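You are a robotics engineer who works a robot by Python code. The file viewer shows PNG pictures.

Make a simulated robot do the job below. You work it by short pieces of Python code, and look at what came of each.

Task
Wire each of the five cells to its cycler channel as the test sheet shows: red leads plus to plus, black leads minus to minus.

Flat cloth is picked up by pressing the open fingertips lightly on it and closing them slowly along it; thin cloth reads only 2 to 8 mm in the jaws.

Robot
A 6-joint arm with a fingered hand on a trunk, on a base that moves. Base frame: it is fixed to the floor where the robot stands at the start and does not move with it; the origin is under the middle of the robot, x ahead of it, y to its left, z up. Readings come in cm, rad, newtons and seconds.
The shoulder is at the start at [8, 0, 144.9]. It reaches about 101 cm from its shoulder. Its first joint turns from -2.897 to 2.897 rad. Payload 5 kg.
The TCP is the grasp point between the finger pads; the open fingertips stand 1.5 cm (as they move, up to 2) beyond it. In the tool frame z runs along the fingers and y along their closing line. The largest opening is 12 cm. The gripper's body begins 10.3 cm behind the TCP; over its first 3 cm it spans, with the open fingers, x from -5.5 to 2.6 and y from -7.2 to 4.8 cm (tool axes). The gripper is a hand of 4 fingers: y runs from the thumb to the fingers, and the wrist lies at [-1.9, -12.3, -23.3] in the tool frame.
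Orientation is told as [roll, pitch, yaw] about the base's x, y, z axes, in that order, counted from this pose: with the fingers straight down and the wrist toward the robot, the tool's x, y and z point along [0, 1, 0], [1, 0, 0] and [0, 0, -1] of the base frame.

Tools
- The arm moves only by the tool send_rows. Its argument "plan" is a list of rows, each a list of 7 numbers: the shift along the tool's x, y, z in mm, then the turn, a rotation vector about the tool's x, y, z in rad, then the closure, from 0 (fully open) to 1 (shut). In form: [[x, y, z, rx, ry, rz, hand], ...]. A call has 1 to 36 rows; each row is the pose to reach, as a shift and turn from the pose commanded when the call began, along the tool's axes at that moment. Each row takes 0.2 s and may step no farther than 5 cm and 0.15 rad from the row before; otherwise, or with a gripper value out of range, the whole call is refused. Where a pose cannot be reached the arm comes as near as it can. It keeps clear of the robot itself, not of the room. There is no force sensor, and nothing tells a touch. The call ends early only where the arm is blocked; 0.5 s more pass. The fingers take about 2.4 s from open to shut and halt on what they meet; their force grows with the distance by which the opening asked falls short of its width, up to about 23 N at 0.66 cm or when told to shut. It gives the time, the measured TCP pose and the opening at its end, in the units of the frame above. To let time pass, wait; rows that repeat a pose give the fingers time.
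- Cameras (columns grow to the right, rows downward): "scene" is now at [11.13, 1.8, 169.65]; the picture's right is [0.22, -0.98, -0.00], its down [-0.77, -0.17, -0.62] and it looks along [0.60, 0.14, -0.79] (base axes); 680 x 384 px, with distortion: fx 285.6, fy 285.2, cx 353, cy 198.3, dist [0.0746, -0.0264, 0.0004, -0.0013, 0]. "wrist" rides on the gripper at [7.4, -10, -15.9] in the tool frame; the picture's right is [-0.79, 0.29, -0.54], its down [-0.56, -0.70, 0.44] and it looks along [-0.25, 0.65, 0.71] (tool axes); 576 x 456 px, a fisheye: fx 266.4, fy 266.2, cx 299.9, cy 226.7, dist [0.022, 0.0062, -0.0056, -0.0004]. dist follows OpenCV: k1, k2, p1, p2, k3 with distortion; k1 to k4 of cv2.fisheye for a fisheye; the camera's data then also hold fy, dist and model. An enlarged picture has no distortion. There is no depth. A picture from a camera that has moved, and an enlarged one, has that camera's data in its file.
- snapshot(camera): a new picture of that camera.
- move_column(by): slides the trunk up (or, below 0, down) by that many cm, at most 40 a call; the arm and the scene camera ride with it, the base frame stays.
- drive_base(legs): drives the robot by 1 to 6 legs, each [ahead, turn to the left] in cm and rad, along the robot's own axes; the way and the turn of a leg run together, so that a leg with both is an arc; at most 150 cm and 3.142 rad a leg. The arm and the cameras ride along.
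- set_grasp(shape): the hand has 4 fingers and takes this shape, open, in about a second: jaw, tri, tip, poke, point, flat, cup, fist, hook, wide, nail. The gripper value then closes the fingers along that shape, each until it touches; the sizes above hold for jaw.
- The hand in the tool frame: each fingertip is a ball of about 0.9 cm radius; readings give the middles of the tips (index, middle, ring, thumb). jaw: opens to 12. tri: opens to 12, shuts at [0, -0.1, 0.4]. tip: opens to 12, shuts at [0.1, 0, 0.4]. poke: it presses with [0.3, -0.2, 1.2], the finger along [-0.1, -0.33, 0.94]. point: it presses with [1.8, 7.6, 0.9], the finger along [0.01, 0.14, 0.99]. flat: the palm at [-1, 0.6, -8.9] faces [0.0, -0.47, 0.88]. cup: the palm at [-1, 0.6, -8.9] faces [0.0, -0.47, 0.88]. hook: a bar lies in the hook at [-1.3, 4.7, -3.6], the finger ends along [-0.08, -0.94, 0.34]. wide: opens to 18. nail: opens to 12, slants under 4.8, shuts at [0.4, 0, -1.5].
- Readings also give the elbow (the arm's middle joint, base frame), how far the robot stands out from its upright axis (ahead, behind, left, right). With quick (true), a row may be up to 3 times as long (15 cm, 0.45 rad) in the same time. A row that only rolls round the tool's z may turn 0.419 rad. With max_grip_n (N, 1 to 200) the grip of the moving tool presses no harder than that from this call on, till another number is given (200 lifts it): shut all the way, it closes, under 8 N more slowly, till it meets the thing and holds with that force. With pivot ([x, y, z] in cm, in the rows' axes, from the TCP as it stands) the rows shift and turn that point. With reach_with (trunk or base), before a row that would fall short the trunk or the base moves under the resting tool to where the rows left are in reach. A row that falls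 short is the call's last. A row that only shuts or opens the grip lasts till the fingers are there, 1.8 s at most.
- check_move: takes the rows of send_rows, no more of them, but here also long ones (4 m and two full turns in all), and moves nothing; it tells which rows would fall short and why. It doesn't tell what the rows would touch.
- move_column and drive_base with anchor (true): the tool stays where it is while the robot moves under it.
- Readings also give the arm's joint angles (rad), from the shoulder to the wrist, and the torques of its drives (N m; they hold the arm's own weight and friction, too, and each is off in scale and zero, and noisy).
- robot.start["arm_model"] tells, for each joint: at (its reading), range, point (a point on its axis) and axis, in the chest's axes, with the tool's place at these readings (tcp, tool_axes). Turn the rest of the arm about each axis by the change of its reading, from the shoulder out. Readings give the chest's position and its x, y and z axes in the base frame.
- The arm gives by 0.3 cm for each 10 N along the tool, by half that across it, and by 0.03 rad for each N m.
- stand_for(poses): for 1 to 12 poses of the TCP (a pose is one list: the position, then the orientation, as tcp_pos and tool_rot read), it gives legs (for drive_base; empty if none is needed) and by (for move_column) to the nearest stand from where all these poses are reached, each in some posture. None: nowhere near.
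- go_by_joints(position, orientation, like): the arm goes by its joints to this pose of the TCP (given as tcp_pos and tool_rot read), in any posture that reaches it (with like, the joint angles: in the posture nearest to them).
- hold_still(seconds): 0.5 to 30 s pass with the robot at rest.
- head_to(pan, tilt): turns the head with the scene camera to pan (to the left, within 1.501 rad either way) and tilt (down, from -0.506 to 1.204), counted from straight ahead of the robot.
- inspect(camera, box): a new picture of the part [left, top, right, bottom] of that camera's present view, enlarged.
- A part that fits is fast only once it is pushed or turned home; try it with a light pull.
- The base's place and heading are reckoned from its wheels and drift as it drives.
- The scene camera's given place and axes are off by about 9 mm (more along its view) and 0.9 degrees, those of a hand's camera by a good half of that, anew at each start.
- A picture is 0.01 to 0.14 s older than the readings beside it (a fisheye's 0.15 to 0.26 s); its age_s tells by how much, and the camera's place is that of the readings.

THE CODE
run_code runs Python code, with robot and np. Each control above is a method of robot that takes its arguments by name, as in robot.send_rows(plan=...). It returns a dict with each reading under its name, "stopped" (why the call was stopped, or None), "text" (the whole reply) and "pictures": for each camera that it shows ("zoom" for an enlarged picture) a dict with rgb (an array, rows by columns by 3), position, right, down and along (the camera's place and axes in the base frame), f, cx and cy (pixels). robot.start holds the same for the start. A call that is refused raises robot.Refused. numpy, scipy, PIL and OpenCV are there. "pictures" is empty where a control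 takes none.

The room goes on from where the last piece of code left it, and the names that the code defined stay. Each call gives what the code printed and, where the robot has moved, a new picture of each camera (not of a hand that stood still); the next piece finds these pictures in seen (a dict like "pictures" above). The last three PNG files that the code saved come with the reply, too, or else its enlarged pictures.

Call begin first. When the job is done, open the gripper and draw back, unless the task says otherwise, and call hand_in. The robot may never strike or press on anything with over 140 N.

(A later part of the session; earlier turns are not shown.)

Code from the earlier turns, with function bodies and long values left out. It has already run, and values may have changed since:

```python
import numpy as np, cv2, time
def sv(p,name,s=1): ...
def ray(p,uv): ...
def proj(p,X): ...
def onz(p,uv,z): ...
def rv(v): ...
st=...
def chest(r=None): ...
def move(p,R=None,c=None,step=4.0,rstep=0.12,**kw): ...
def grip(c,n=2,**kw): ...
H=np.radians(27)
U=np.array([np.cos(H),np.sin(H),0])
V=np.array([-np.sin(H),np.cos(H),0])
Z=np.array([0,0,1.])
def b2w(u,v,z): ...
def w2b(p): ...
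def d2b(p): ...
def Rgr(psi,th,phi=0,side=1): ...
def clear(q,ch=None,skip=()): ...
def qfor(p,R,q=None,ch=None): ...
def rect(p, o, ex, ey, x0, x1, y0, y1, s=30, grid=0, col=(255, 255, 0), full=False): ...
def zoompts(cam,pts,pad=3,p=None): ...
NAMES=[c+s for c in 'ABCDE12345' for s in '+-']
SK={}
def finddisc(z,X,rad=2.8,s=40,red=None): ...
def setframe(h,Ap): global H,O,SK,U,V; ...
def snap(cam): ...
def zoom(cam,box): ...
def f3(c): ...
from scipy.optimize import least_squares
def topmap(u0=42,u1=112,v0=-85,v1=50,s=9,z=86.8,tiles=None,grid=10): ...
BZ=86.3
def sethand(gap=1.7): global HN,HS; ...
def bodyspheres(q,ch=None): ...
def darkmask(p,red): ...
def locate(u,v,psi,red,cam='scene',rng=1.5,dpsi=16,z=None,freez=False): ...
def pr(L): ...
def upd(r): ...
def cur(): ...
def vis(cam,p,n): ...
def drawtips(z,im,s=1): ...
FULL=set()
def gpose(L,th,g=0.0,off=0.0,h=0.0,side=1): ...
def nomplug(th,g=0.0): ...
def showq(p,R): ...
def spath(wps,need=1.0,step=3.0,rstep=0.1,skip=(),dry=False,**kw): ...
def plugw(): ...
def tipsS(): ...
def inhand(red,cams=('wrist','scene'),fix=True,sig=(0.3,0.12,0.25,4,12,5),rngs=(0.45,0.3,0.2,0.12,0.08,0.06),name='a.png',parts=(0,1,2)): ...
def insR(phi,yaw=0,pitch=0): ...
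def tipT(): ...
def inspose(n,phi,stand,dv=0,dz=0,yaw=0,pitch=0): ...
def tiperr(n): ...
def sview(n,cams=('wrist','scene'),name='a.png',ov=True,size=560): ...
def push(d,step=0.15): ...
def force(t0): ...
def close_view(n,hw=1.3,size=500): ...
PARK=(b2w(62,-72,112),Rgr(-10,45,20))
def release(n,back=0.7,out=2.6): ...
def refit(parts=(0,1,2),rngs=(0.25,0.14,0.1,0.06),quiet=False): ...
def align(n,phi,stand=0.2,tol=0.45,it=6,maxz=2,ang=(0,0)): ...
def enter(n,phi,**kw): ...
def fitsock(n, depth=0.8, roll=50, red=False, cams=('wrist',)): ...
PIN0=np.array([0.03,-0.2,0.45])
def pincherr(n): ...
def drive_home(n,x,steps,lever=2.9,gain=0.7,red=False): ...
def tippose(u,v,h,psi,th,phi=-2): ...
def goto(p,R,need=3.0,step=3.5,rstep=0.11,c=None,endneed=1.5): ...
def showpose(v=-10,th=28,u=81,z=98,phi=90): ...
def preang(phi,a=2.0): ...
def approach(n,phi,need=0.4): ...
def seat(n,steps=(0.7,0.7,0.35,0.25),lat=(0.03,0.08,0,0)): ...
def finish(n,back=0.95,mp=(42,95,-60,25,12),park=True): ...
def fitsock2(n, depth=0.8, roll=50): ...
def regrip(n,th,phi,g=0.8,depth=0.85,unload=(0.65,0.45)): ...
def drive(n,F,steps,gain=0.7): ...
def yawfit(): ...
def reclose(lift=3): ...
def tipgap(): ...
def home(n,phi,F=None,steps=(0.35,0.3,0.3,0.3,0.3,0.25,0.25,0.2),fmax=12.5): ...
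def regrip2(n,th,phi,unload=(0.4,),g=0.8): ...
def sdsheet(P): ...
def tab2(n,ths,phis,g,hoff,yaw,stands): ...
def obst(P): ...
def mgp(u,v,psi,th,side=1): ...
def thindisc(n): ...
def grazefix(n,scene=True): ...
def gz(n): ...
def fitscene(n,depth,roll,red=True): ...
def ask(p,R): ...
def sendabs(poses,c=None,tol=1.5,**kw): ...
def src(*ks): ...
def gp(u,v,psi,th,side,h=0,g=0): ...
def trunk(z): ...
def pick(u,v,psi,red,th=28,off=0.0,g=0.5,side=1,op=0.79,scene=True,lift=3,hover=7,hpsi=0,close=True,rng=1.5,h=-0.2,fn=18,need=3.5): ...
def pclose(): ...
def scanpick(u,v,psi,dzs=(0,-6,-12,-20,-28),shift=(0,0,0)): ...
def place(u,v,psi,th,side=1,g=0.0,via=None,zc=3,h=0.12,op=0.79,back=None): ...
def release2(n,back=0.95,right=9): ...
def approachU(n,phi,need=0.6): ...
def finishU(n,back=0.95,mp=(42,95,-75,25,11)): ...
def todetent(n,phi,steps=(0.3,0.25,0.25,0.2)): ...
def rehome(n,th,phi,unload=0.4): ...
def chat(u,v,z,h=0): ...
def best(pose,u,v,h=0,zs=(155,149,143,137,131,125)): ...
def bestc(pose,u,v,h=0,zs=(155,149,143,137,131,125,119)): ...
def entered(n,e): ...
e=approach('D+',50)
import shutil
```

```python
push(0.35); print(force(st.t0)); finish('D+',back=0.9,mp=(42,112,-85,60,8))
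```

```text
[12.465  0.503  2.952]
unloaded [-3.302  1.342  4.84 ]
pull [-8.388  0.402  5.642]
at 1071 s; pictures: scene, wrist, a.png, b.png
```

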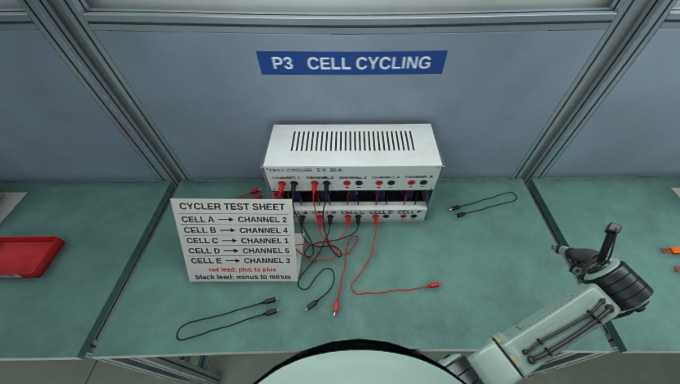

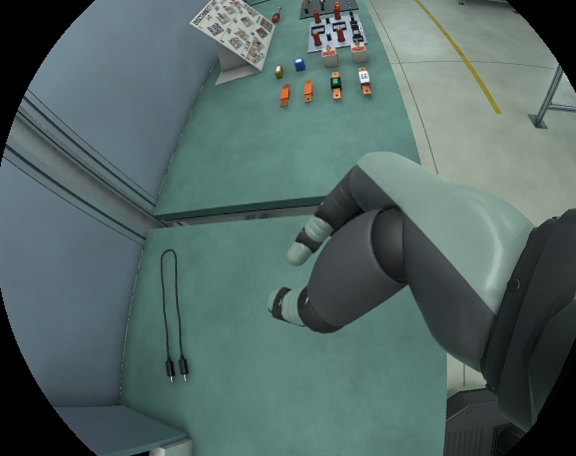

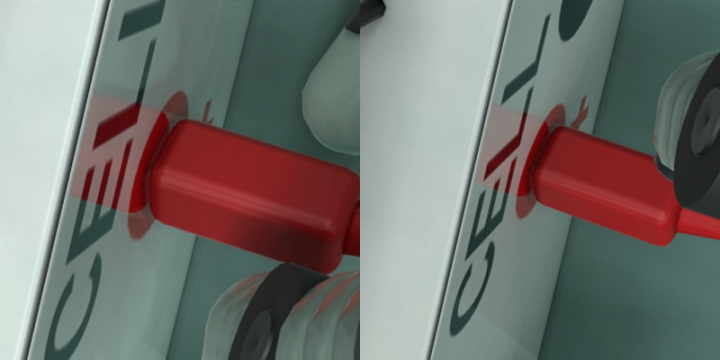

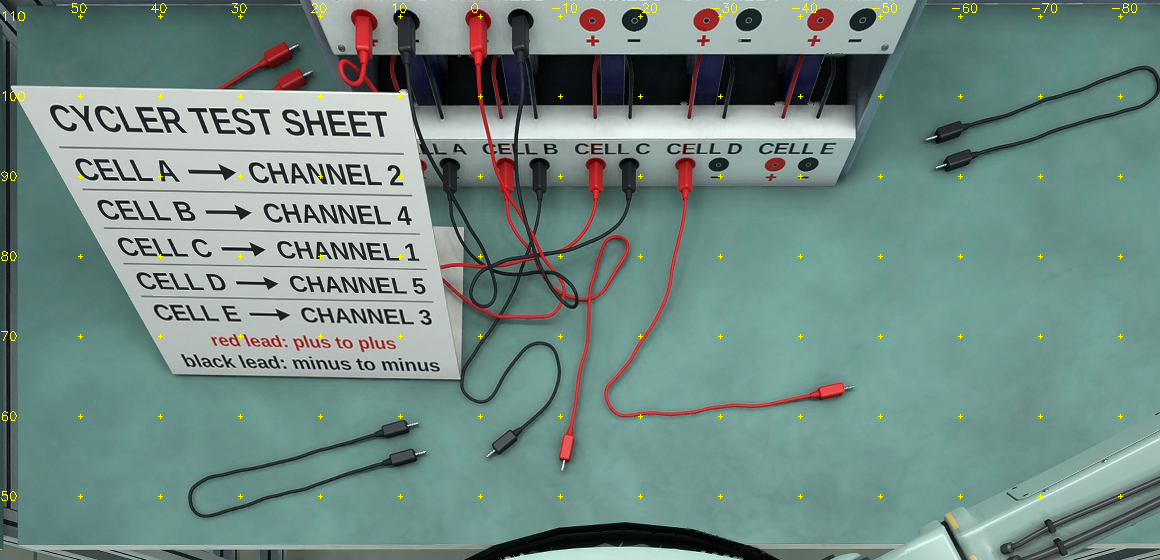

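```python
def register(apply=False,rad=4.0,bias=(0,0,0)):
    st.spose=None; p=snap('scene'); obs=[]
    ns=[n for n in NAMES if n not in FULL and vis('scene',p,n)]
    for g in dict.fromkeys(n[0] for n in ns):
        gg=[n for n in ns if n[0]==g]; z=zoompts('scene',[SK[n]+V*a+Z*b for n in gg for a in(-rad,rad) for b in(-rad,rad)],pad=1,p=p)
        for n in gg:
            X=finddisc(z,SK[n],rad=rad,red=n[1]=='+')
            if X is not None: obs.append((n,z['position'].copy() if hasattr(z['position'],'copy') else np.array(z['position']),ray(z,proj(z,X))))
    c=SK['4+'].copy()
    def f(x):
        R=rv(Z*x[2]/30); out=[]
        for n,o,d in obs:
            w=c+R@(SK[n]-c)+U*x[0]+V*x[1]+Z*x[3]-o; out.append(w-d*(w@d))
        return np.concatenate(out+[[x[3]*1.0]])
    s=least_squares(f,np.zeros(4)); x=s.x
    print('reg',[o[0] for o in obs],'du %.2f dv %.2f yaw %.2f deg dz %.2f'%(x[0],x[1],np.degrees(x[2]/30),x[3]),'rms mm %.2f'%(f(x).std()*10))
    if apply:
        a=x[2]/30-np.radians(bias[2]); setframe(H+a,c+rv(Z*a)@(SK['A+']-c)+U*(x[0]-bias[0])+V*(x[1]-bias[1])); print('base at',w2b(chest()[0]),'heading',np.degrees(st.r['robot x, y, heading'][2]-H))
    return x
x=register()
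print(w2b(chest()[0]),np.degrees(np.arctan2(chest()[1][1,0],chest()[1][0,0])-H),st.r['stands out'],list(st.r.keys()))
for p in[(45,-30,120),(42,-35,118),(40,-40,115),(45,-25,125)]:
  for ps,ph in((0,70),(45,40),(90,0),(90,30)):
    q,m=qfor(b2w(*p),Rgr(ps,20,ph)); 
    if m>0.1:
        S=bodyspheres(q)[0]; print(p,ps,ph,'%.2f'%m,'radius',(np.linalg.norm(S[:,:2]-chest()[0][:2],axis=1)+S[:,3]).max().round(1),'zmin',(S[:,2]-S[:,3]).min().round(1))
```

```text
reg ['D-', 'E+', 'E-', '3+', '3-', '4+', '4-', '5+', '5-'] du 0.01 dv -0.02 yaw 0.04 deg dz 0.02 rms mm 0.12
[ 13.324 -16.243 155.592] -0.6407397639174779 [51.8, 29.6, 33.8, 61.8] ['stopped', 'text', 'time_s', 'tcp_pos', 'tool_rot', 'finger_gap', 'shape', 'fingertips', 'joint angles', 'joint torques', 'elbow', "joints allow a turn about the tool's z of", 'trunk travel left (down, up)', 'robot x, y, heading', 'stands out', 'chest position', 'chest axes', 'head pan, tilt', 'pictures']
at 1071 s; pictures: 2897_zoom.png, 2898_zoom.png, 2899_zoom.png
```

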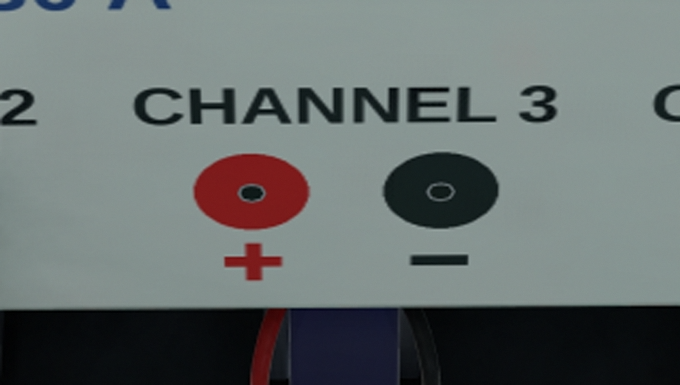

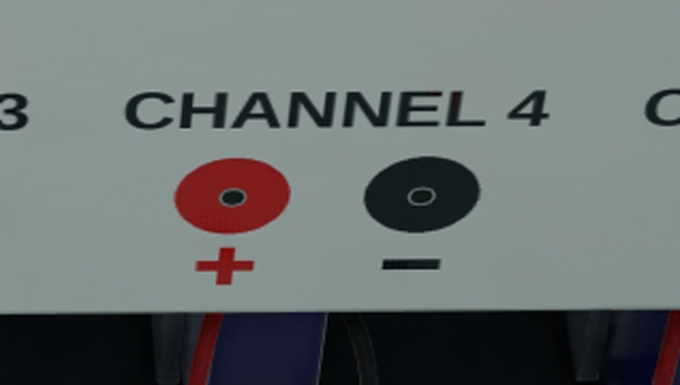

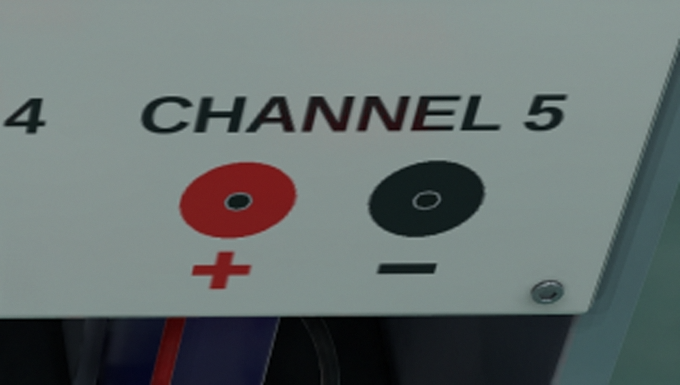

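```python
def stand(u,v,a=1.2,back=8):
    c,C=chest(); b=w2b(c); h=np.arctan2(C[1,0],C[0,0])-H; dv=v-(b[1]-back*np.sin(h)); sg=np.sign(dv)
    # always turn to the right, so the parked arm swings away from the bench
    d=-dv/np.sin(a); u1=b[0]-back+d*np.cos(a)
    if u1>b[0]-back: back+=u1-(b[0]-back); u1=b[0]-back+d*np.cos(a)
    legs=[[-back,0],[0,-a-h],[d,0],[0,a],[u-u1,0]]; print(np.round(legs,2).tolist())
    upd(robot.drive_base(legs=[[float(x) for x in l] for l in legs])); print('odometry',w2b(chest()[0]))
stand(15,21)
upd(robot.head_to(pan=0,tilt=0.9)); x=register(apply=True); x=register(apply=True)
```

```text
[[-8.0, 0.0], [0.0, -1.19], [-39.86, 0.0], [0.0, 1.2], [24.12, 0.0]]
odometry [ 15.271  20.155 155.462]
reg ['D-', 'E+', 'E-', '3+', '3-', '4+', '4-', '5+', '5-'] du -0.08 dv -0.67 yaw 0.13 deg dz 0.01 rms mm 0.08
base at [ 15.16   20.898 155.632] heading -0.1443619624006308
reg ['D-', 'E+', 'E-', '3+', '3-', '4+', '4-', '5+', '5-'] du -0.00 dv 0.00 yaw 0.01 deg dz 0.01 rms mm 0.10
base at [ 15.169  20.909 155.632] heading -0.15307486340723978
at 1083 s; pictures: scene, wrist, 2911_zoom.png, 2912_zoom.png, 2913_zoom.png
```

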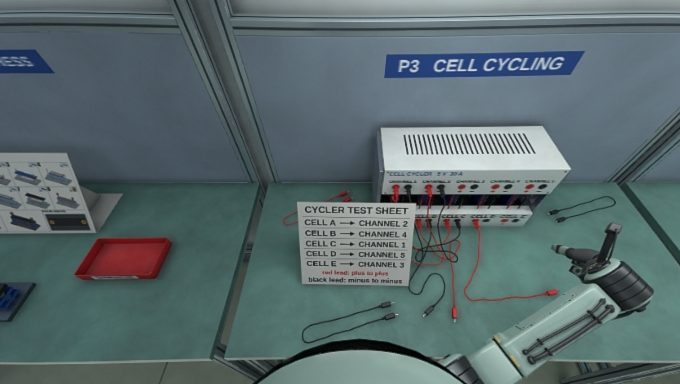

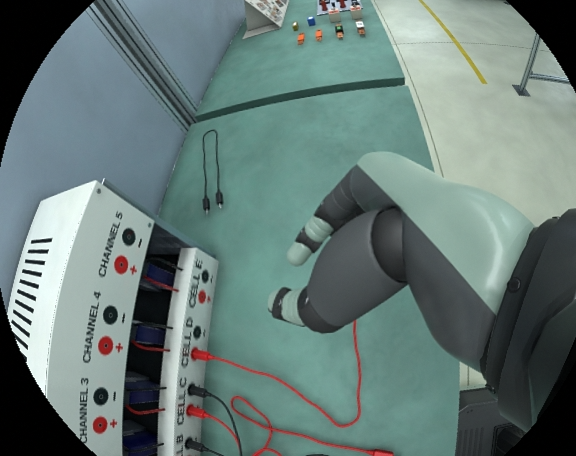

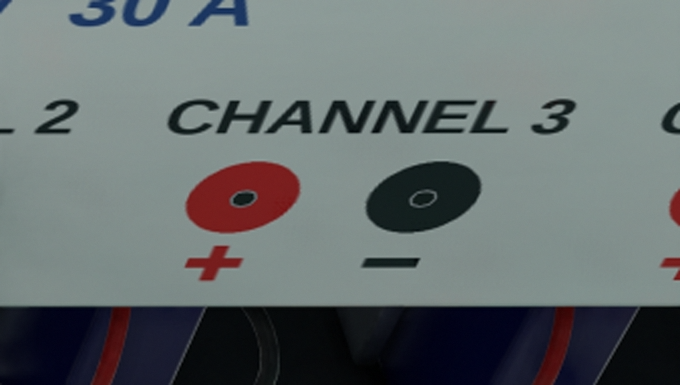

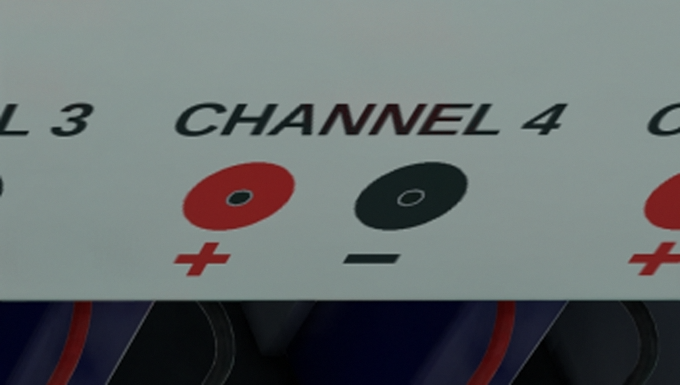

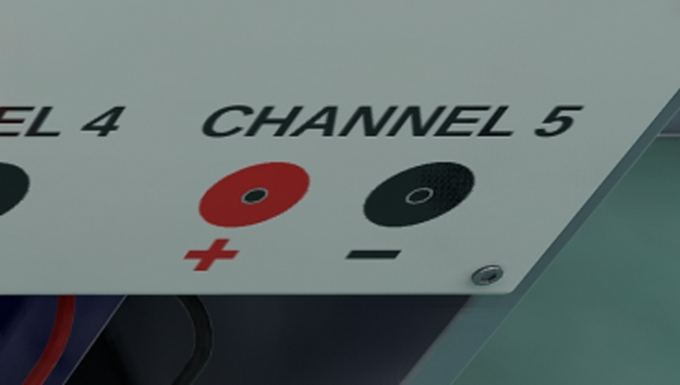

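```python
PR=PARK[1].copy()
def setpark():
    global PARK
    b=w2b(chest()[0]); PARK=(b2w(b[0]+48.6,b[1]-55.8,112),PR)
setpark(); print(w2b(PARK[0]),w2b(cur()[0]))
sv(topmap(42,112,-10,75,10),'b.png')
for ps,th in((0,25),(0,10),(0,0),(20,15),(-20,15)):
    print(ps,th,[ (u,v,bestc(tippose(u,v,0,ps,th),15.2,20.9,zs=(z,))) for z in(140,) for u,v in((93,44),(85,48),(72,48),(58,47))])
```

```text
[ 63.769 -34.891 112.   ] [ 64.4   -34.705 111.812]
0 25 [(93, 44, None), (85, 48, (7.4, 'she', 'ring', 140, 0.33)), (72, 48, (5.0, 'she', 'inde', 140, 0.06)), (58, 47, None)]
0 10 [(93, 44, None), (85, 48, (8.2, 'she', 'ring', 140, 0.28)), (72, 48, None), (58, 47, None)]
0 0 [(93, 44, None), (85, 48, None), (72, 48, None), (58, 47, None)]
20 15 [(93, 44, (7.5, 'she', 'fore', 140, 0.59)), (85, 48, (7.4, 'she', 'palm', 140, 0.38)), (72, 48, (3.7, 'she', 'ring', 140, 0.15)), (58, 47, None)]
-20 15 [(93, 44, None), (85, 48, None), (72, 48, None), (58, 47, None)]
at 1083 s; pictures: b.png
```

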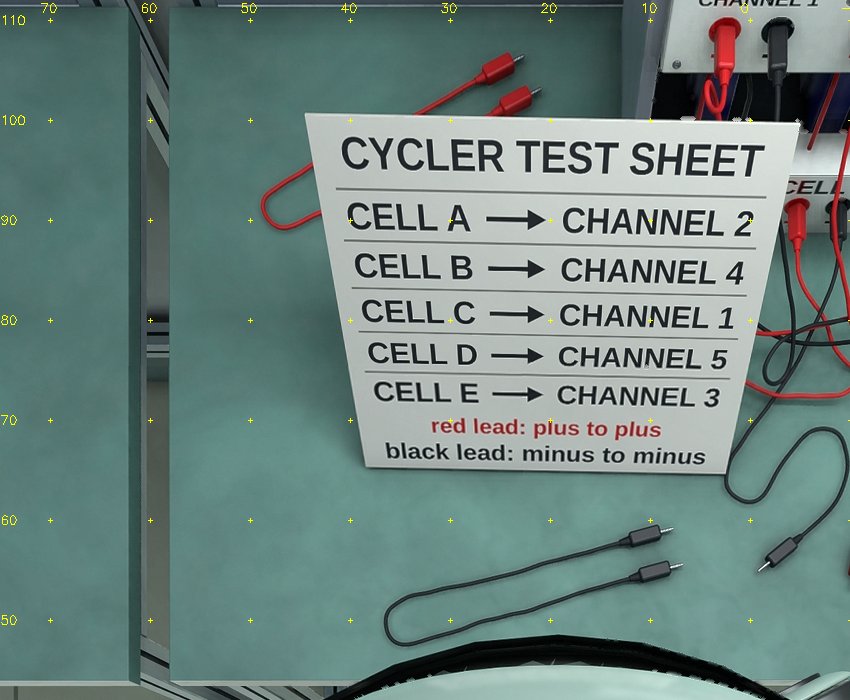

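```python
WP=[(92.2,45),(88,51),(80,53.5),(70,53.5),(58,52)]
for z in(146,140,134):
  ch=chat(15.2,20.9,z)
  for ps,th in((35,10),(35,25),(50,10),(50,25),(70,10),(70,25),(90,15)):
    s=''
    for u,v in WP:
        q,m=qfor(*tippose(u,v,0,ps,th),ch=ch)
        if m<0.03: s+=' --------'; continue
        c=clear(q,ch,skip=('tips',)); c.pop('bench'); s+=' %.2f/%4.1f'%(m,min(x[0] for x in c.values()))
    print(z,ps,th,s)
```

```text
146 35 10  0.52/ 7.7 0.56/11.6 0.51/ 9.6 0.32/ 8.8 0.13/11.9
146 35 25  0.81/ 5.3 0.80/ 9.6 0.65/ 8.0 0.46/ 7.9 0.27/11.7
146 50 10  0.80/ 4.8 0.80/10.4 0.63/ 9.5 0.46/ 8.2 0.29/11.1
146 50 25  0.73/ 0.7 0.70/ 7.7 0.56/ 7.6 0.37/ 6.6 0.17/10.6
146 70 10  0.81/-0.5 0.77/ 6.4 0.62/ 8.8 0.42/ 8.0 0.20/10.2
146 70 25  0.70/-3.7 0.65/ 1.8 0.49/ 6.0 0.29/ 5.8 0.06/ 9.2
146 90 15  0.78/-3.6 0.72/-0.7 0.55/ 5.8 0.33/ 7.1 0.09/ 9.7
140 35 10  0.62/ 7.1 0.54/11.6 0.37/ 9.6 0.19/ 8.8 --------
140 35 25  0.77/ 5.1 0.68/ 9.6 0.54/ 8.0 0.38/ 7.9 0.19/11.7
140 50 10  0.72/ 4.6 0.64/10.4 0.49/ 9.5 0.33/ 8.2 0.16/11.1
140 50 25  0.72/ 0.6 0.70/ 7.7 0.57/ 7.6 0.39/ 6.6 0.19/10.6
140 70 10  0.81/-0.6 0.77/ 6.4 0.63/ 8.8 0.45/ 8.0 0.23/10.2
140 70 25  0.70/-3.7 0.65/ 1.8 0.51/ 6.0 0.31/ 5.8 0.08/ 9.2
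140 90 15  0.77/-3.6 0.72/-0.7 0.56/ 5.8 0.36/ 7.1 0.12/ 9.7
134 35 10  0.48/ 6.5 0.40/11.6 0.25/ 9.6 0.08/ 8.8 --------
134 35 25  0.63/ 5.0 0.55/ 9.6 0.42/ 8.0 0.26/ 7.9 0.08/11.7
134 50 10  0.58/ 4.5 0.51/10.4 0.37/ 9.5 0.21/ 8.2 0.04/11.1
134 50 25  0.75/ 0.5 0.69/ 7.7 0.56/ 7.6 0.42/ 6.6 0.24/10.6
134 70 10  0.71/-0.6 0.65/ 6.3 0.52/ 8.8 0.38/ 8.0 0.23/10.2
134 70 25  0.72/-3.7 0.68/ 1.8 0.54/ 6.0 0.36/ 5.8 0.14/ 9.2
134 90 15  0.80/-3.6 0.75/-0.7 0.60/ 5.8 0.41/ 7.1 0.18/ 9.7
at 1083 s; pictures: none, as the robot has not moved
```

```python
trunk(147); grip(0.97); sethand(0.4)
goto(*tippose(62,52,12,35,22),need=6)
spath([tippose(75,53,10,35,22),tippose(87,51,7,35,22),tippose(92.2,45,3,35,22)],need=2.5)
z=zoompts('wrist',[b2w(u,v,BZ) for u in(86,99) for v in(38,52)]); sv(drawtips(z,np.ascontiguousarray(z['rgb'])),'a.png')
sv(rect(z,b2w(0,0,BZ+0.2),-V,-U,-52,-38,-99,-86,40,grid=2),'b.png')
```

```text
trunk 146.94
at 1107 s; pictures: scene, wrist, a.png, b.png
```

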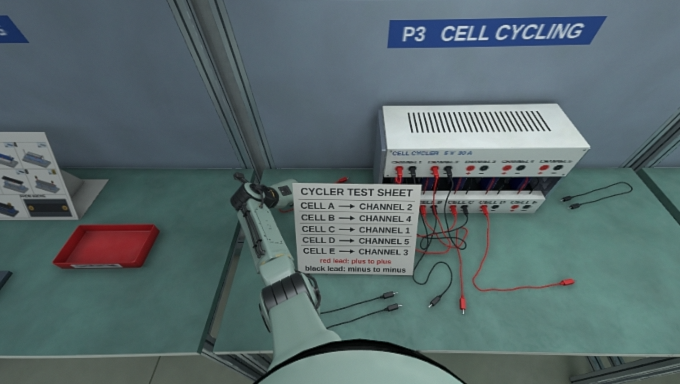

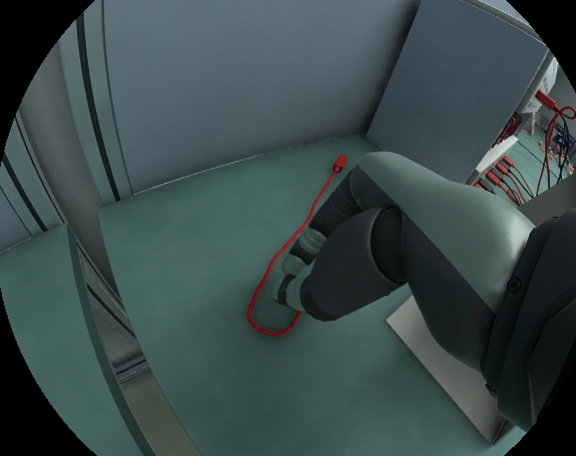

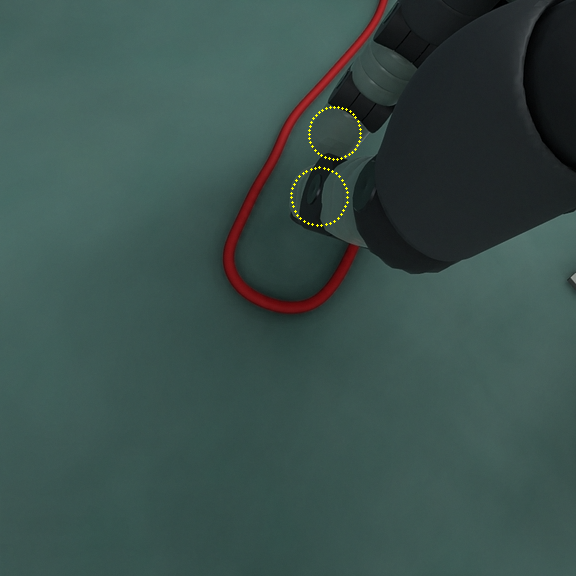

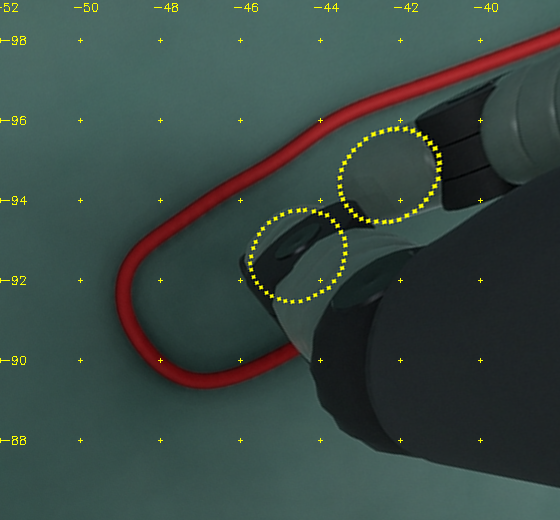

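```python
st.pl=(PIN0.copy(),nomplug(22)[1])
move(*tippose(92.6,45,0.8,35,22),step=1.0); t0=np.array(st.r['joint torques'])
for h in(0.45,0.25,0.1,-0.05,-0.2):
    move(*tippose(92.6,45,h,35,22),step=0.2); f=force(t0); print(h,np.round(f,1),np.round(d2b(cur()[0]-tippose(92.6,45,h,35,22)[0])*10,1))
    if f[2]<-3.5: break
hh=h; sv(zoom('wrist',[225,215,345,345]),'a.png')
```

```text
0.45 [-1.9  0.1  2. ] [-0.9 -0.5 -0.1]
0.25 [-0.9  0.5  1.1] [-0.5  0.1 -0.4]
0.1 [-1.8  0.6  2.1] [ 1.  -1.4  0.6]
-0.05 [-3.4  0.5  2. ] [ 0.7  1.3 -0.5]
-0.2 [-0.  -0.8 -2.4] [-0.8  0.2  1.5]
at 1112 s; pictures: scene, wrist, a.png
```

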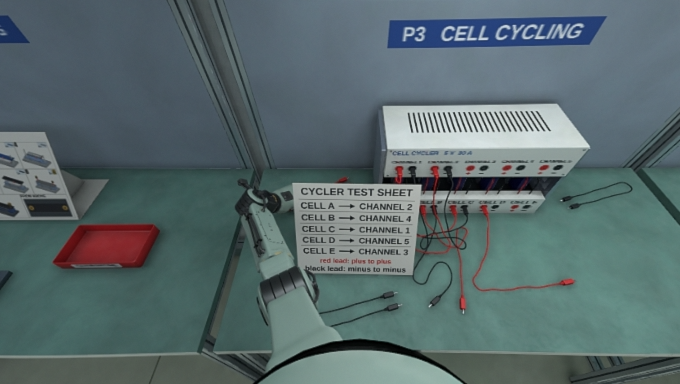

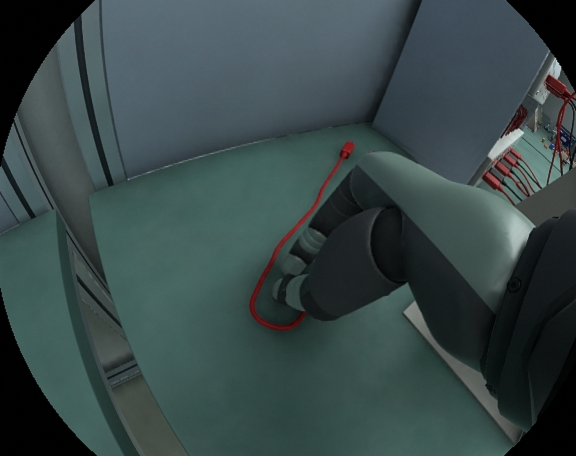

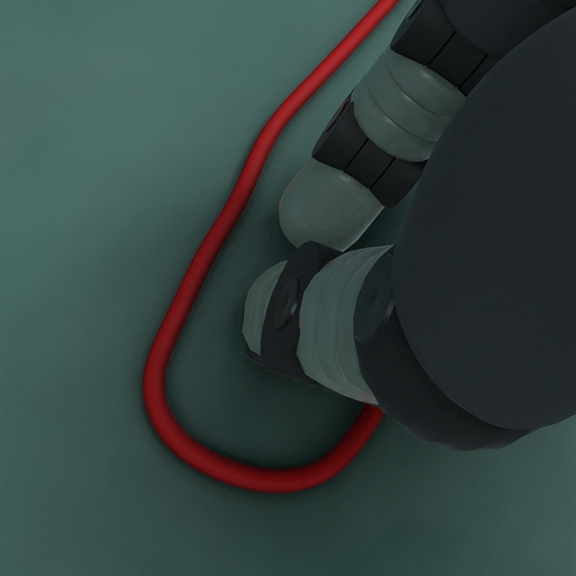

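```python
spath([tippose(92.6,45,-0.05,35,22),tippose(88.5,51.5,-0.05,35,22),tippose(84,53,-0.05,35,22),tippose(76,53,-0.05,35,22)],need=-0.6,step=1.0)
print(np.round(force(t0),1))
```

```text
[-0.5 -0.6 -1.8]
at 1116 s; pictures: scene, wrist
```

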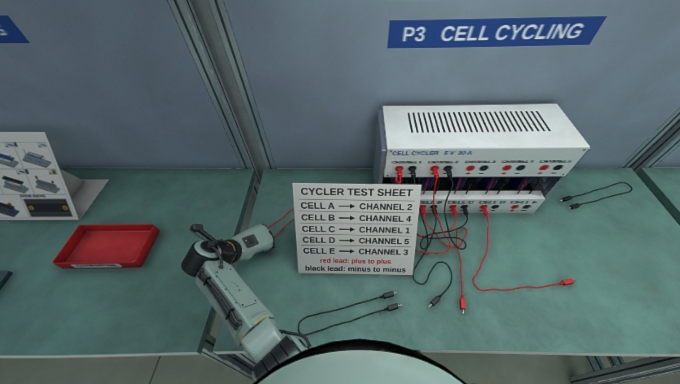

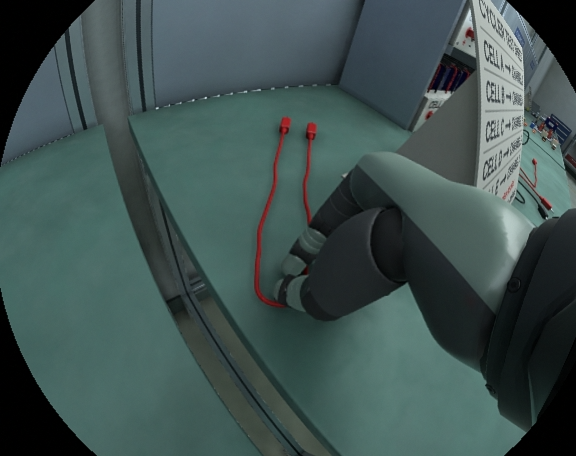

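```python
spath([tippose(66,53,-0.05,35,22),tippose(55,52.5,-0.05,35,22)],need=-0.6,step=1.0)
spath([tippose(56.5,52,0.3,35,22),tippose(57,52,8,35,22)],need=-0.6,step=1.5)
goto(*PARK,need=6); sv(topmap(42,112,-10,75,10),'b.png')
```

```text
at 1134 s; pictures: scene, wrist, b.png
```

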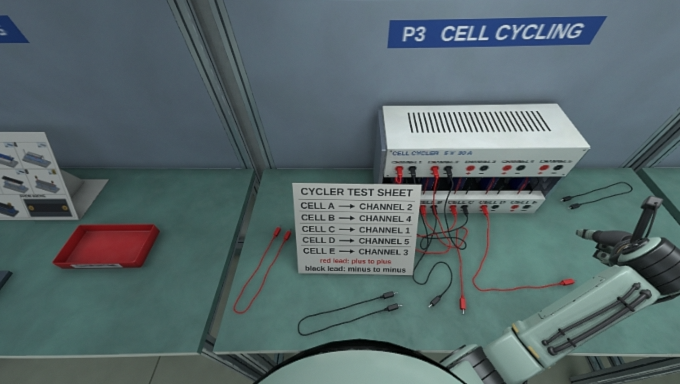

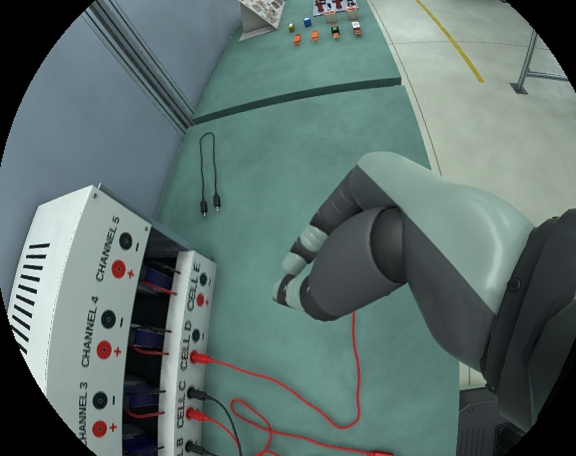

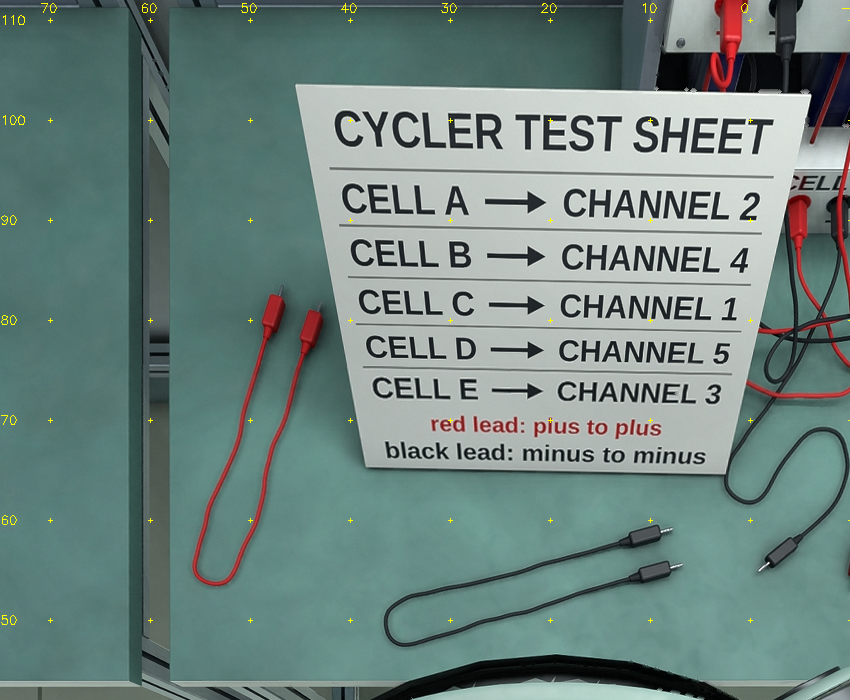

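```python
L=locate(80.6,47.7,-15,True); pr(L); scanpick(L['u'],L['v'],L['psi'],(8,3,0,-6))
ch=chat(15.2,20.9,155)
for p in[(72,48,100),(64,48,115),(60,47,130),(58,46,146),(56,20,146),(56,-10,146),(60,-30,146)]:
    print(p,[(ps,ph,'%.2f'%qfor(b2w(*p),Rgr(ps,25,ph),ch=ch)[1]) for ps,ph in((0,0),(0,45),(0,90),(30,45),(30,90),(-30,90),(60,60))])
```

```text
plug u 80.54 v 47.59 psi -17.6 dz -0.00 sc 1.00 [112] inl 0.95
z 155 A ['16:-9.00', '22:-9.00', '28:-9.00', '34:-9.00'] B ['-28:-9.00', '-20:-9.00', '-10:-9.00', '0:0.75', '12:0.64']
z 150 A ['16:-9.00', '22:-9.00', '28:-9.00', '34:-9.00'] B ['-28:-9.00', '-20:-9.00', '-10:0.71', '0:0.75', '12:0.62']
z 147 A ['16:-9.00', '22:-9.00', '28:-9.00', '34:-9.00'] B ['-28:-9.00', '-20:0.44', '-10:0.67', '0:0.73', '12:0.62']
z 141 A ['16:0.19', '22:0.17', '28:0.18', '34:0.20'] B ['-28:0.40', '-20:0.50', '-10:0.52', '0:0.58', '12:0.63']
(72, 48, 100) [(0, 0, '0.13'), (0, 45, '0.38'), (0, 90, '0.24'), (30, 45, '0.42'), (30, 90, '0.44'), (-30, 90, '0.04'), (60, 60, '0.28')]
(64, 48, 115) [(0, 0, '-0.27'), (0, 45, '-0.06'), (0, 90, '0.11'), (30, 45, '-0.04'), (30, 90, '0.16'), (-30, 90, '-0.11'), (60, 60, '-0.14')]
(60, 47, 130) [(0, 0, '-0.47'), (0, 45, '-0.59'), (0, 90, '-0.02'), (30, 45, '-0.57'), (30, 90, '-0.09'), (-30, 90, '-0.12'), (60, 60, '-0.48')]
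(58, 46, 146) [(0, 0, '-0.44'), (0, 45, '-0.98'), (0, 90, '-0.32'), (30, 45, '-1.00'), (30, 90, '-0.21'), (-30, 90, '-0.56'), (60, 60, '-0.64')]
(56, 20, 146) [(0, 0, '-0.29'), (0, 45, '-0.81'), (0, 90, '-0.20'), (30, 45, '-0.74'), (30, 90, '-0.35'), (-30, 90, '-0.33'), (60, 60, '-0.68')]
(56, -10, 146) [(0, 0, '-0.64'), (0, 45, '-0.75'), (0, 90, '-0.49'), (30, 45, '-0.75'), (30, 90, '-0.76'), (-30, 90, '-0.27'), (60, 60, '-0.91')]
(60, -30, 146) [(0, 0, '-0.16'), (0, 45, '-0.39'), (0, 90, '-9.00'), (30, 45, '-0.35'), (30, 90, '-9.00'), (-30, 90, '-0.22'), (60, 60, '-9.00')]
at 1134 s; pictures: 2950_zoom.png
```

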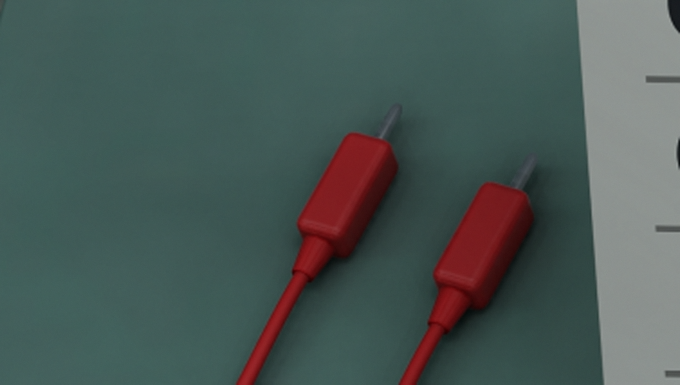

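```python
def Rp_(ps,pit,ph,th=25): return rv(Z*np.radians(ps))@rv(-V*np.radians(pit))@Rgr(0,th,ph)
for zt in(141,155):
  ch=chat(15.2,20.9,zt)
  for p in[(74,48,98),(70,48,112),(68,47,128),(66,46,140),(66,46,149),(62,-5,148),(60,-20,130)]:
    r=sorted([(round(float(qfor(b2w(*p),Rp_(ps,pit,ph),ch=ch)[1]),2),ps,pit,ph) for ps in(-20,0,25,50) for pit in(0,25,50,75) for ph in(0,30,60)],reverse=True)
    print(zt,p,r[:4],[x for x in r if x[1]==25 and x[3]==30])
```

```text
141 (74, 48, 98) [(0.44, 50, 75, 60), (0.43, 50, 25, 60), (0.4, 50, 50, 60), (0.4, 50, 0, 0)] [(0.29, 25, 25, 30), (0.11, 25, 0, 30), (0.1, 25, 75, 30), (0.1, 25, 50, 30)]
141 (70, 48, 112) [(0.39, 50, 50, 60), (0.32, 50, 75, 60), (0.28, 0, 50, 30), (0.28, -20, 50, 30)] [(0.2, 25, 25, 30), (0.14, 25, 50, 30), (0.02, 25, 75, 30), (-0.3, 25, 0, 30)]
141 (68, 47, 128) [(0.43, 50, 75, 60), (0.43, 0, 75, 0), (0.38, -20, 75, 30), (0.31, 50, 50, 60)] [(0.08, 25, 75, 30), (-0.06, 25, 50, 30), (-0.33, 25, 25, 30), (-0.69, 25, 0, 30)]
141 (66, 46, 140) [(0.43, 0, 75, 0), (0.31, -20, 75, 30), (0.26, -20, 75, 0), (0.24, 50, 75, 60)] [(-0.13, 25, 75, 30), (-0.15, 25, 50, 30), (-0.63, 25, 25, 30), (-0.86, 25, 0, 30)]
141 (66, 46, 149) [(0.41, 0, 75, 0), (0.34, -20, 75, 0), (0.3, -20, 75, 30), (0.23, 50, 75, 60)] [(-0.15, 25, 75, 30), (-0.35, 25, 50, 30), (-0.71, 25, 25, 30), (-0.89, 25, 0, 30)]
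141 (62, -5, 148) [(0.39, 50, 75, 30), (0.37, 25, 75, 60), (0.34, 0, 75, 60), (0.31, 25, 75, 30)] [(0.31, 25, 75, 30), (0.09, 25, 50, 30), (-0.37, 25, 25, 30), (-0.81, 25, 0, 30)]
141 (60, -20, 130) [(0.59, -20, 75, 60), (0.54, 50, 75, 0), (0.48, 0, 75, 30), (0.47, 25, 75, 30)] [(0.47, 25, 75, 30), (0.16, 25, 50, 30), (-0.18, 25, 25, 30), (-0.5, 25, 0, 30)]
155 (74, 48, 98) [(0.51, 25, 75, 0), (0.48, 50, 50, 60), (0.48, 50, 25, 60), (0.47, 50, 0, 30)] [(0.45, 25, 0, 30), (0.22, 25, 25, 30), (0.15, 25, 75, 30), (0.13, 25, 50, 30)]
155 (70, 48, 112) [(0.41, 50, 25, 60), (0.35, 50, 0, 0), (0.33, 50, 75, 60), (0.31, 0, 25, 30)] [(0.21, 25, 25, 30), (0.07, 25, 0, 30), (0.02, 25, 75, 30), (0.02, 25, 50, 30)]
155 (68, 47, 128) [(0.37, 50, 50, 60), (0.28, 50, 75, 60), (0.27, 0, 50, 30), (0.25, 25, 50, 0)] [(0.12, 25, 50, 30), (0.11, 25, 25, 30), (-0.03, 25, 75, 30), (-0.39, 25, 0, 30)]
155 (66, 46, 140) [(0.4, 0, 75, 0), (0.35, 50, 75, 60), (0.34, -20, 75, 30), (0.26, 50, 50, 60)] [(0.06, 25, 75, 30), (-0.1, 25, 50, 30), (-0.32, 25, 25, 30), (-0.7, 25, 0, 30)]
155 (66, 46, 149) [(0.45, 0, 75, 0), (0.35, -20, 75, 30), (0.28, 50, 75, 60), (0.22, 50, 50, 60)] [(-0.09, 25, 75, 30), (-0.15, 25, 50, 30), (-0.55, 25, 25, 30), (-0.83, 25, 0, 30)]
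155 (62, -5, 148) [(0.41, 0, 75, 60), (0.37, 25, 75, 30), (0.34, 50, 75, 0), (0.31, 50, 75, 30)] [(0.37, 25, 75, 30), (0.15, 25, 50, 30), (-0.31, 25, 25, 30), (-0.74, 25, 0, 30)]
155 (60, -20, 130) [(0.5, 50, 75, 0), (0.49, 0, 50, 30), (0.44, 25, 75, 30), (0.44, 25, 50, 0)] [(0.44, 25, 75, 30), (0.24, 25, 50, 30), (-0.03, 25, 25, 30), (-0.3, 25, 0, 30)]
at 1134 s; pictures: none, as the robot has not moved
```

```python
trunk(139.5)
print(qfor(*gp(L['u'],L['v'],L['psi'],25,1)))
pick(L['u'],L['v'],L['psi'],True,th=25,off=-0.25,hpsi=25,hover=6,hoff=(0,2),lift=2)
lift=[(b2w(76,49,97),Rp_(5,15,10)),(b2w(71,48,111),Rp_(0,45,20)),(b2w(68,47,124),Rp_(0,70,5)),(b2w(66,46,133),Rp_(0,75,0))]
spath(lift,dry=True)
```

```text
trunk 139.76
(array([-0.71 ,  0.814,  0.   ,  0.661, -0.7  , -1.86 ,  2.653]), np.float64(0.14749530963649193))
plug u 80.52 v 47.59 psi -17.5 dz -0.00 sc 1.00 [111] inl 0.97
margin 0.14 {'bench': (2.8, 'ring'), 'cycler': (33.2, 'index'), 'wall': (27.1, 'cam'), 'sheet': (7.2, 'index'), 'strut': (12.5, 'index')}
plug u 80.59 v 47.86 psi -17.7 dz 0.00 sc 0.55 [61] inl 0.98
plug u 80.73 v 47.84 psi -17.9 dz -0.00 sc 0.92 [80] inl 0.95
press [ 0.8 -0.7 -6.3]
at bench, err mm [-0.64   1.396  1.746]
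gap 0.99 1.03 [0.19, 1.18, 0.53] [0.04, -1.46, 0.3]
yaw in pinch -7.2 score 49 c [ 0.245 -0.25   1.071]
22 (np.float64(0.06912134200849751), np.float64(0.2748679902804996)) {'bench': (3.1, 'tips', 0), 'cycler': (33.8, 'index', 0), 'wall': (29.2, 'cam', 0), 'sheet': (4.8, 'index', 5), 'strut': (11.4, 'index', 5)}
at 1158 s; pictures: scene, wrist, a.png
```

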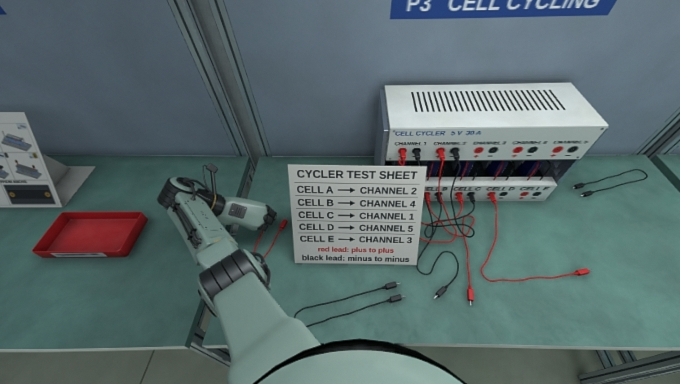

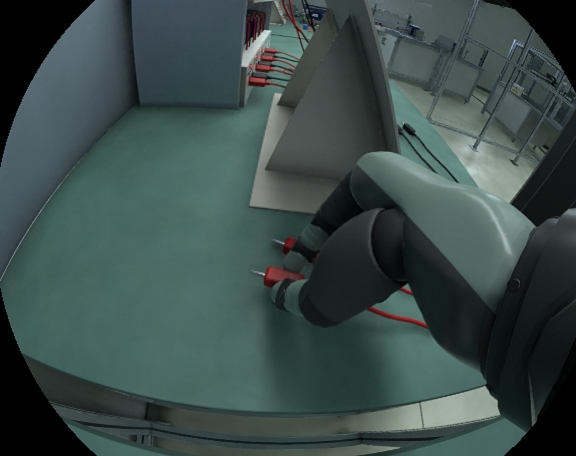

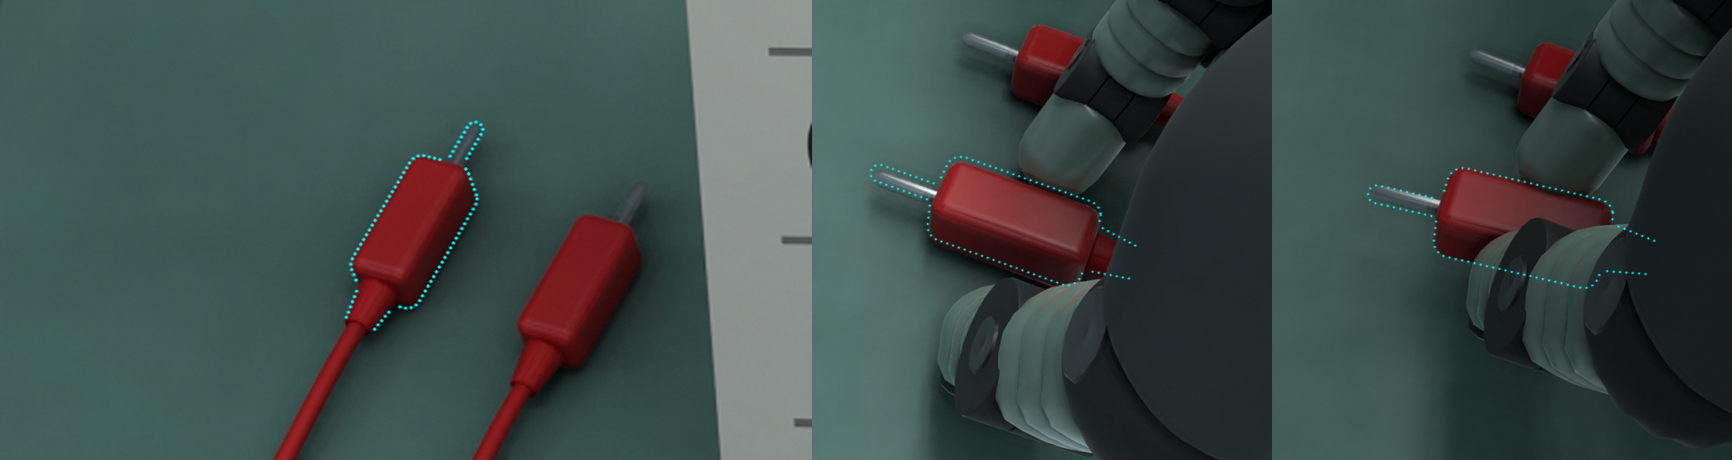

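```python
spath(lift,step=2.5); print(tipgap()); trunk(155.4); upd(robot.hold_still(seconds=2)); print(tipgap(),w2b(cur()[0]))
```

```text
2.84
trunk 155.36
2.88 [ 65.942  45.841 148.612]
at 1168 s; pictures: scene, wrist
```

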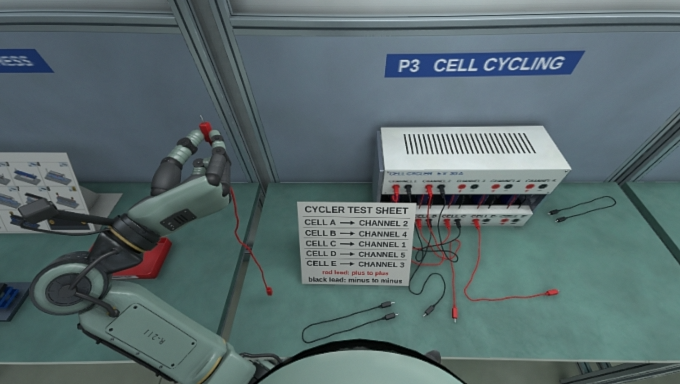

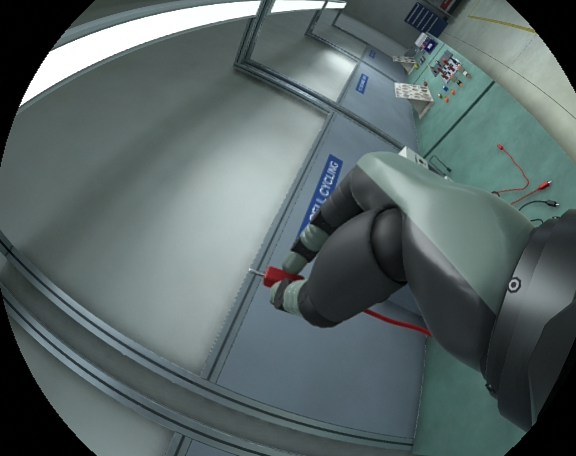

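```python
stand(14,-44); upd(robot.hold_still(seconds=3)); print(tipgap()); x=register(apply=True); x=register(apply=True); setpark(); print(w2b(cur()[0])); sv(snap('scene'),'a.png',1.5)
```

```text
[[-33.26, 0.0], [0.0, -1.2], [69.72, 0.0], [0.0, 1.2], [6.74, 0.0]]
odometry [ 15.311 -42.851 155.222]
2.7800000000000002
reg ['D-', 'E+', 'E-', '3+', '3-', '4+', '4-', '5+', '5-'] du 0.83 dv 1.13 yaw -0.01 deg dz 0.02 rms mm 0.13
base at [ 14.583 -43.963 155.472] heading 0.14663285557544012
reg ['D-', 'E+', 'E-', '3+', '3-', '4+', '4-', '5+', '5-'] du -0.00 dv -0.00 yaw 0.01 deg dz 0.03 rms mm 0.14
base at [ 14.583 -43.952 155.472] heading 0.1381460980325748
[ 65.142 -18.622 148.652]
at 1191 s; pictures: scene, wrist, a.png
```

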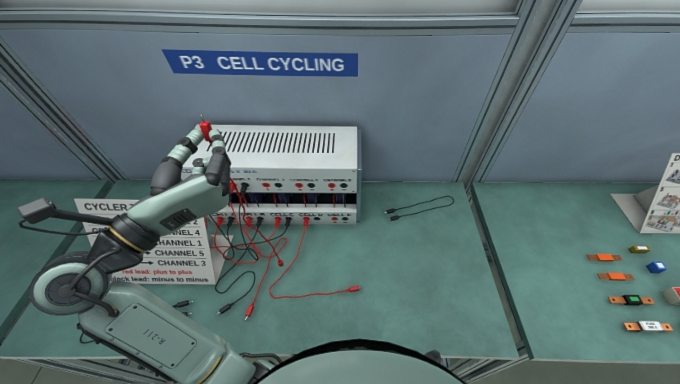

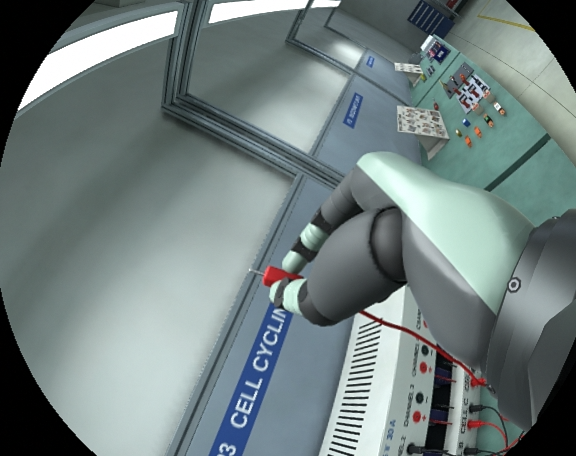

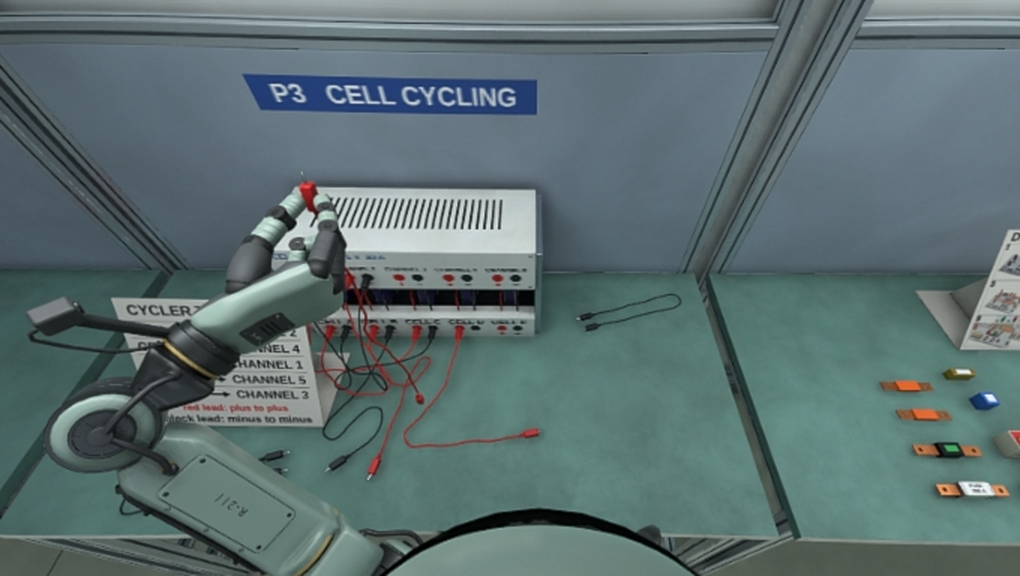

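```python
p=snap('scene'); z=zoom('scene',[255,235,305,285]); m=darkmask(z,True); 
print([np.round(w2b(onz(p,np.array([280.,264.]),zz)),1) for zz in(89,92,95)]); sv(z,'a.png')
for p in[(54,-25,147),(56,-25,141),(62,-24,130),(70,-22,120)]:
    r=sorted([(round(float(qfor(b2w(*p),Rp_(ps,pit,ph))[1]),2),ps,pit,ph) for ps in(-20,0,25) for pit in(0,25,50,75,90) for ph in(0,30,60,90)],reverse=True)
    print(p,r[:7])
tab2('3+',(25,),(50,60,70,80),0.5,-0.42,-2,(-1.4,0.3)); print(qfor(*showpose(-20,25,81,114.5)))
```

```text
[array([ 70.8, -18.1,  89. ]), array([ 69.4, -18.9,  92. ]), array([ 67.9, -19.7,  95. ])]
(54, -25, 147) [(0.28, 0, 90, 0), (0.23, -20, 90, 0), (0.19, 25, 90, 90), (0.19, 0, 75, 0), (0.18, -20, 90, 30), (0.15, -20, 75, 0), (0.1, 0, 50, 0)]
(56, -25, 141) [(0.28, 0, 75, 0), (0.21, 0, 90, 0), (0.19, -20, 75, 30), (0.15, 25, 90, 90), (0.15, 25, 75, 90), (0.15, -20, 90, 0), (0.12, -20, 90, 30)]
(62, -24, 130) [(0.22, 25, 90, 90), (0.2, 25, 50, 90), (0.2, 25, 25, 90), (0.18, 25, 75, 90), (0.17, 0, 75, 0), (0.17, -20, 50, 30), (0.16, 0, 50, 0)]
(70, -22, 120) [(0.43, 25, 90, 90), (0.38, 25, 25, 90), (0.36, 25, 75, 90), (0.32, 0, 50, 0), (0.31, 25, 50, 90), (0.3, 25, 25, 60), (0.3, 25, 25, 0)]
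3+ g 0.5 yaw -2 (-1.4, 0.3) (50, 60, 70, 80)
 25   2.0 cyc inde 0.35|  2.0 cyc inde 0.44|  2.0 cyc inde 0.53|  2.0 cyc inde 0.62|
(array([-0.072,  0.259,  0.   ,  1.712,  0.777, -1.444,  2.2  ]), np.float64(0.4987366917139171))
at 1195 s; pictures: a.png
```

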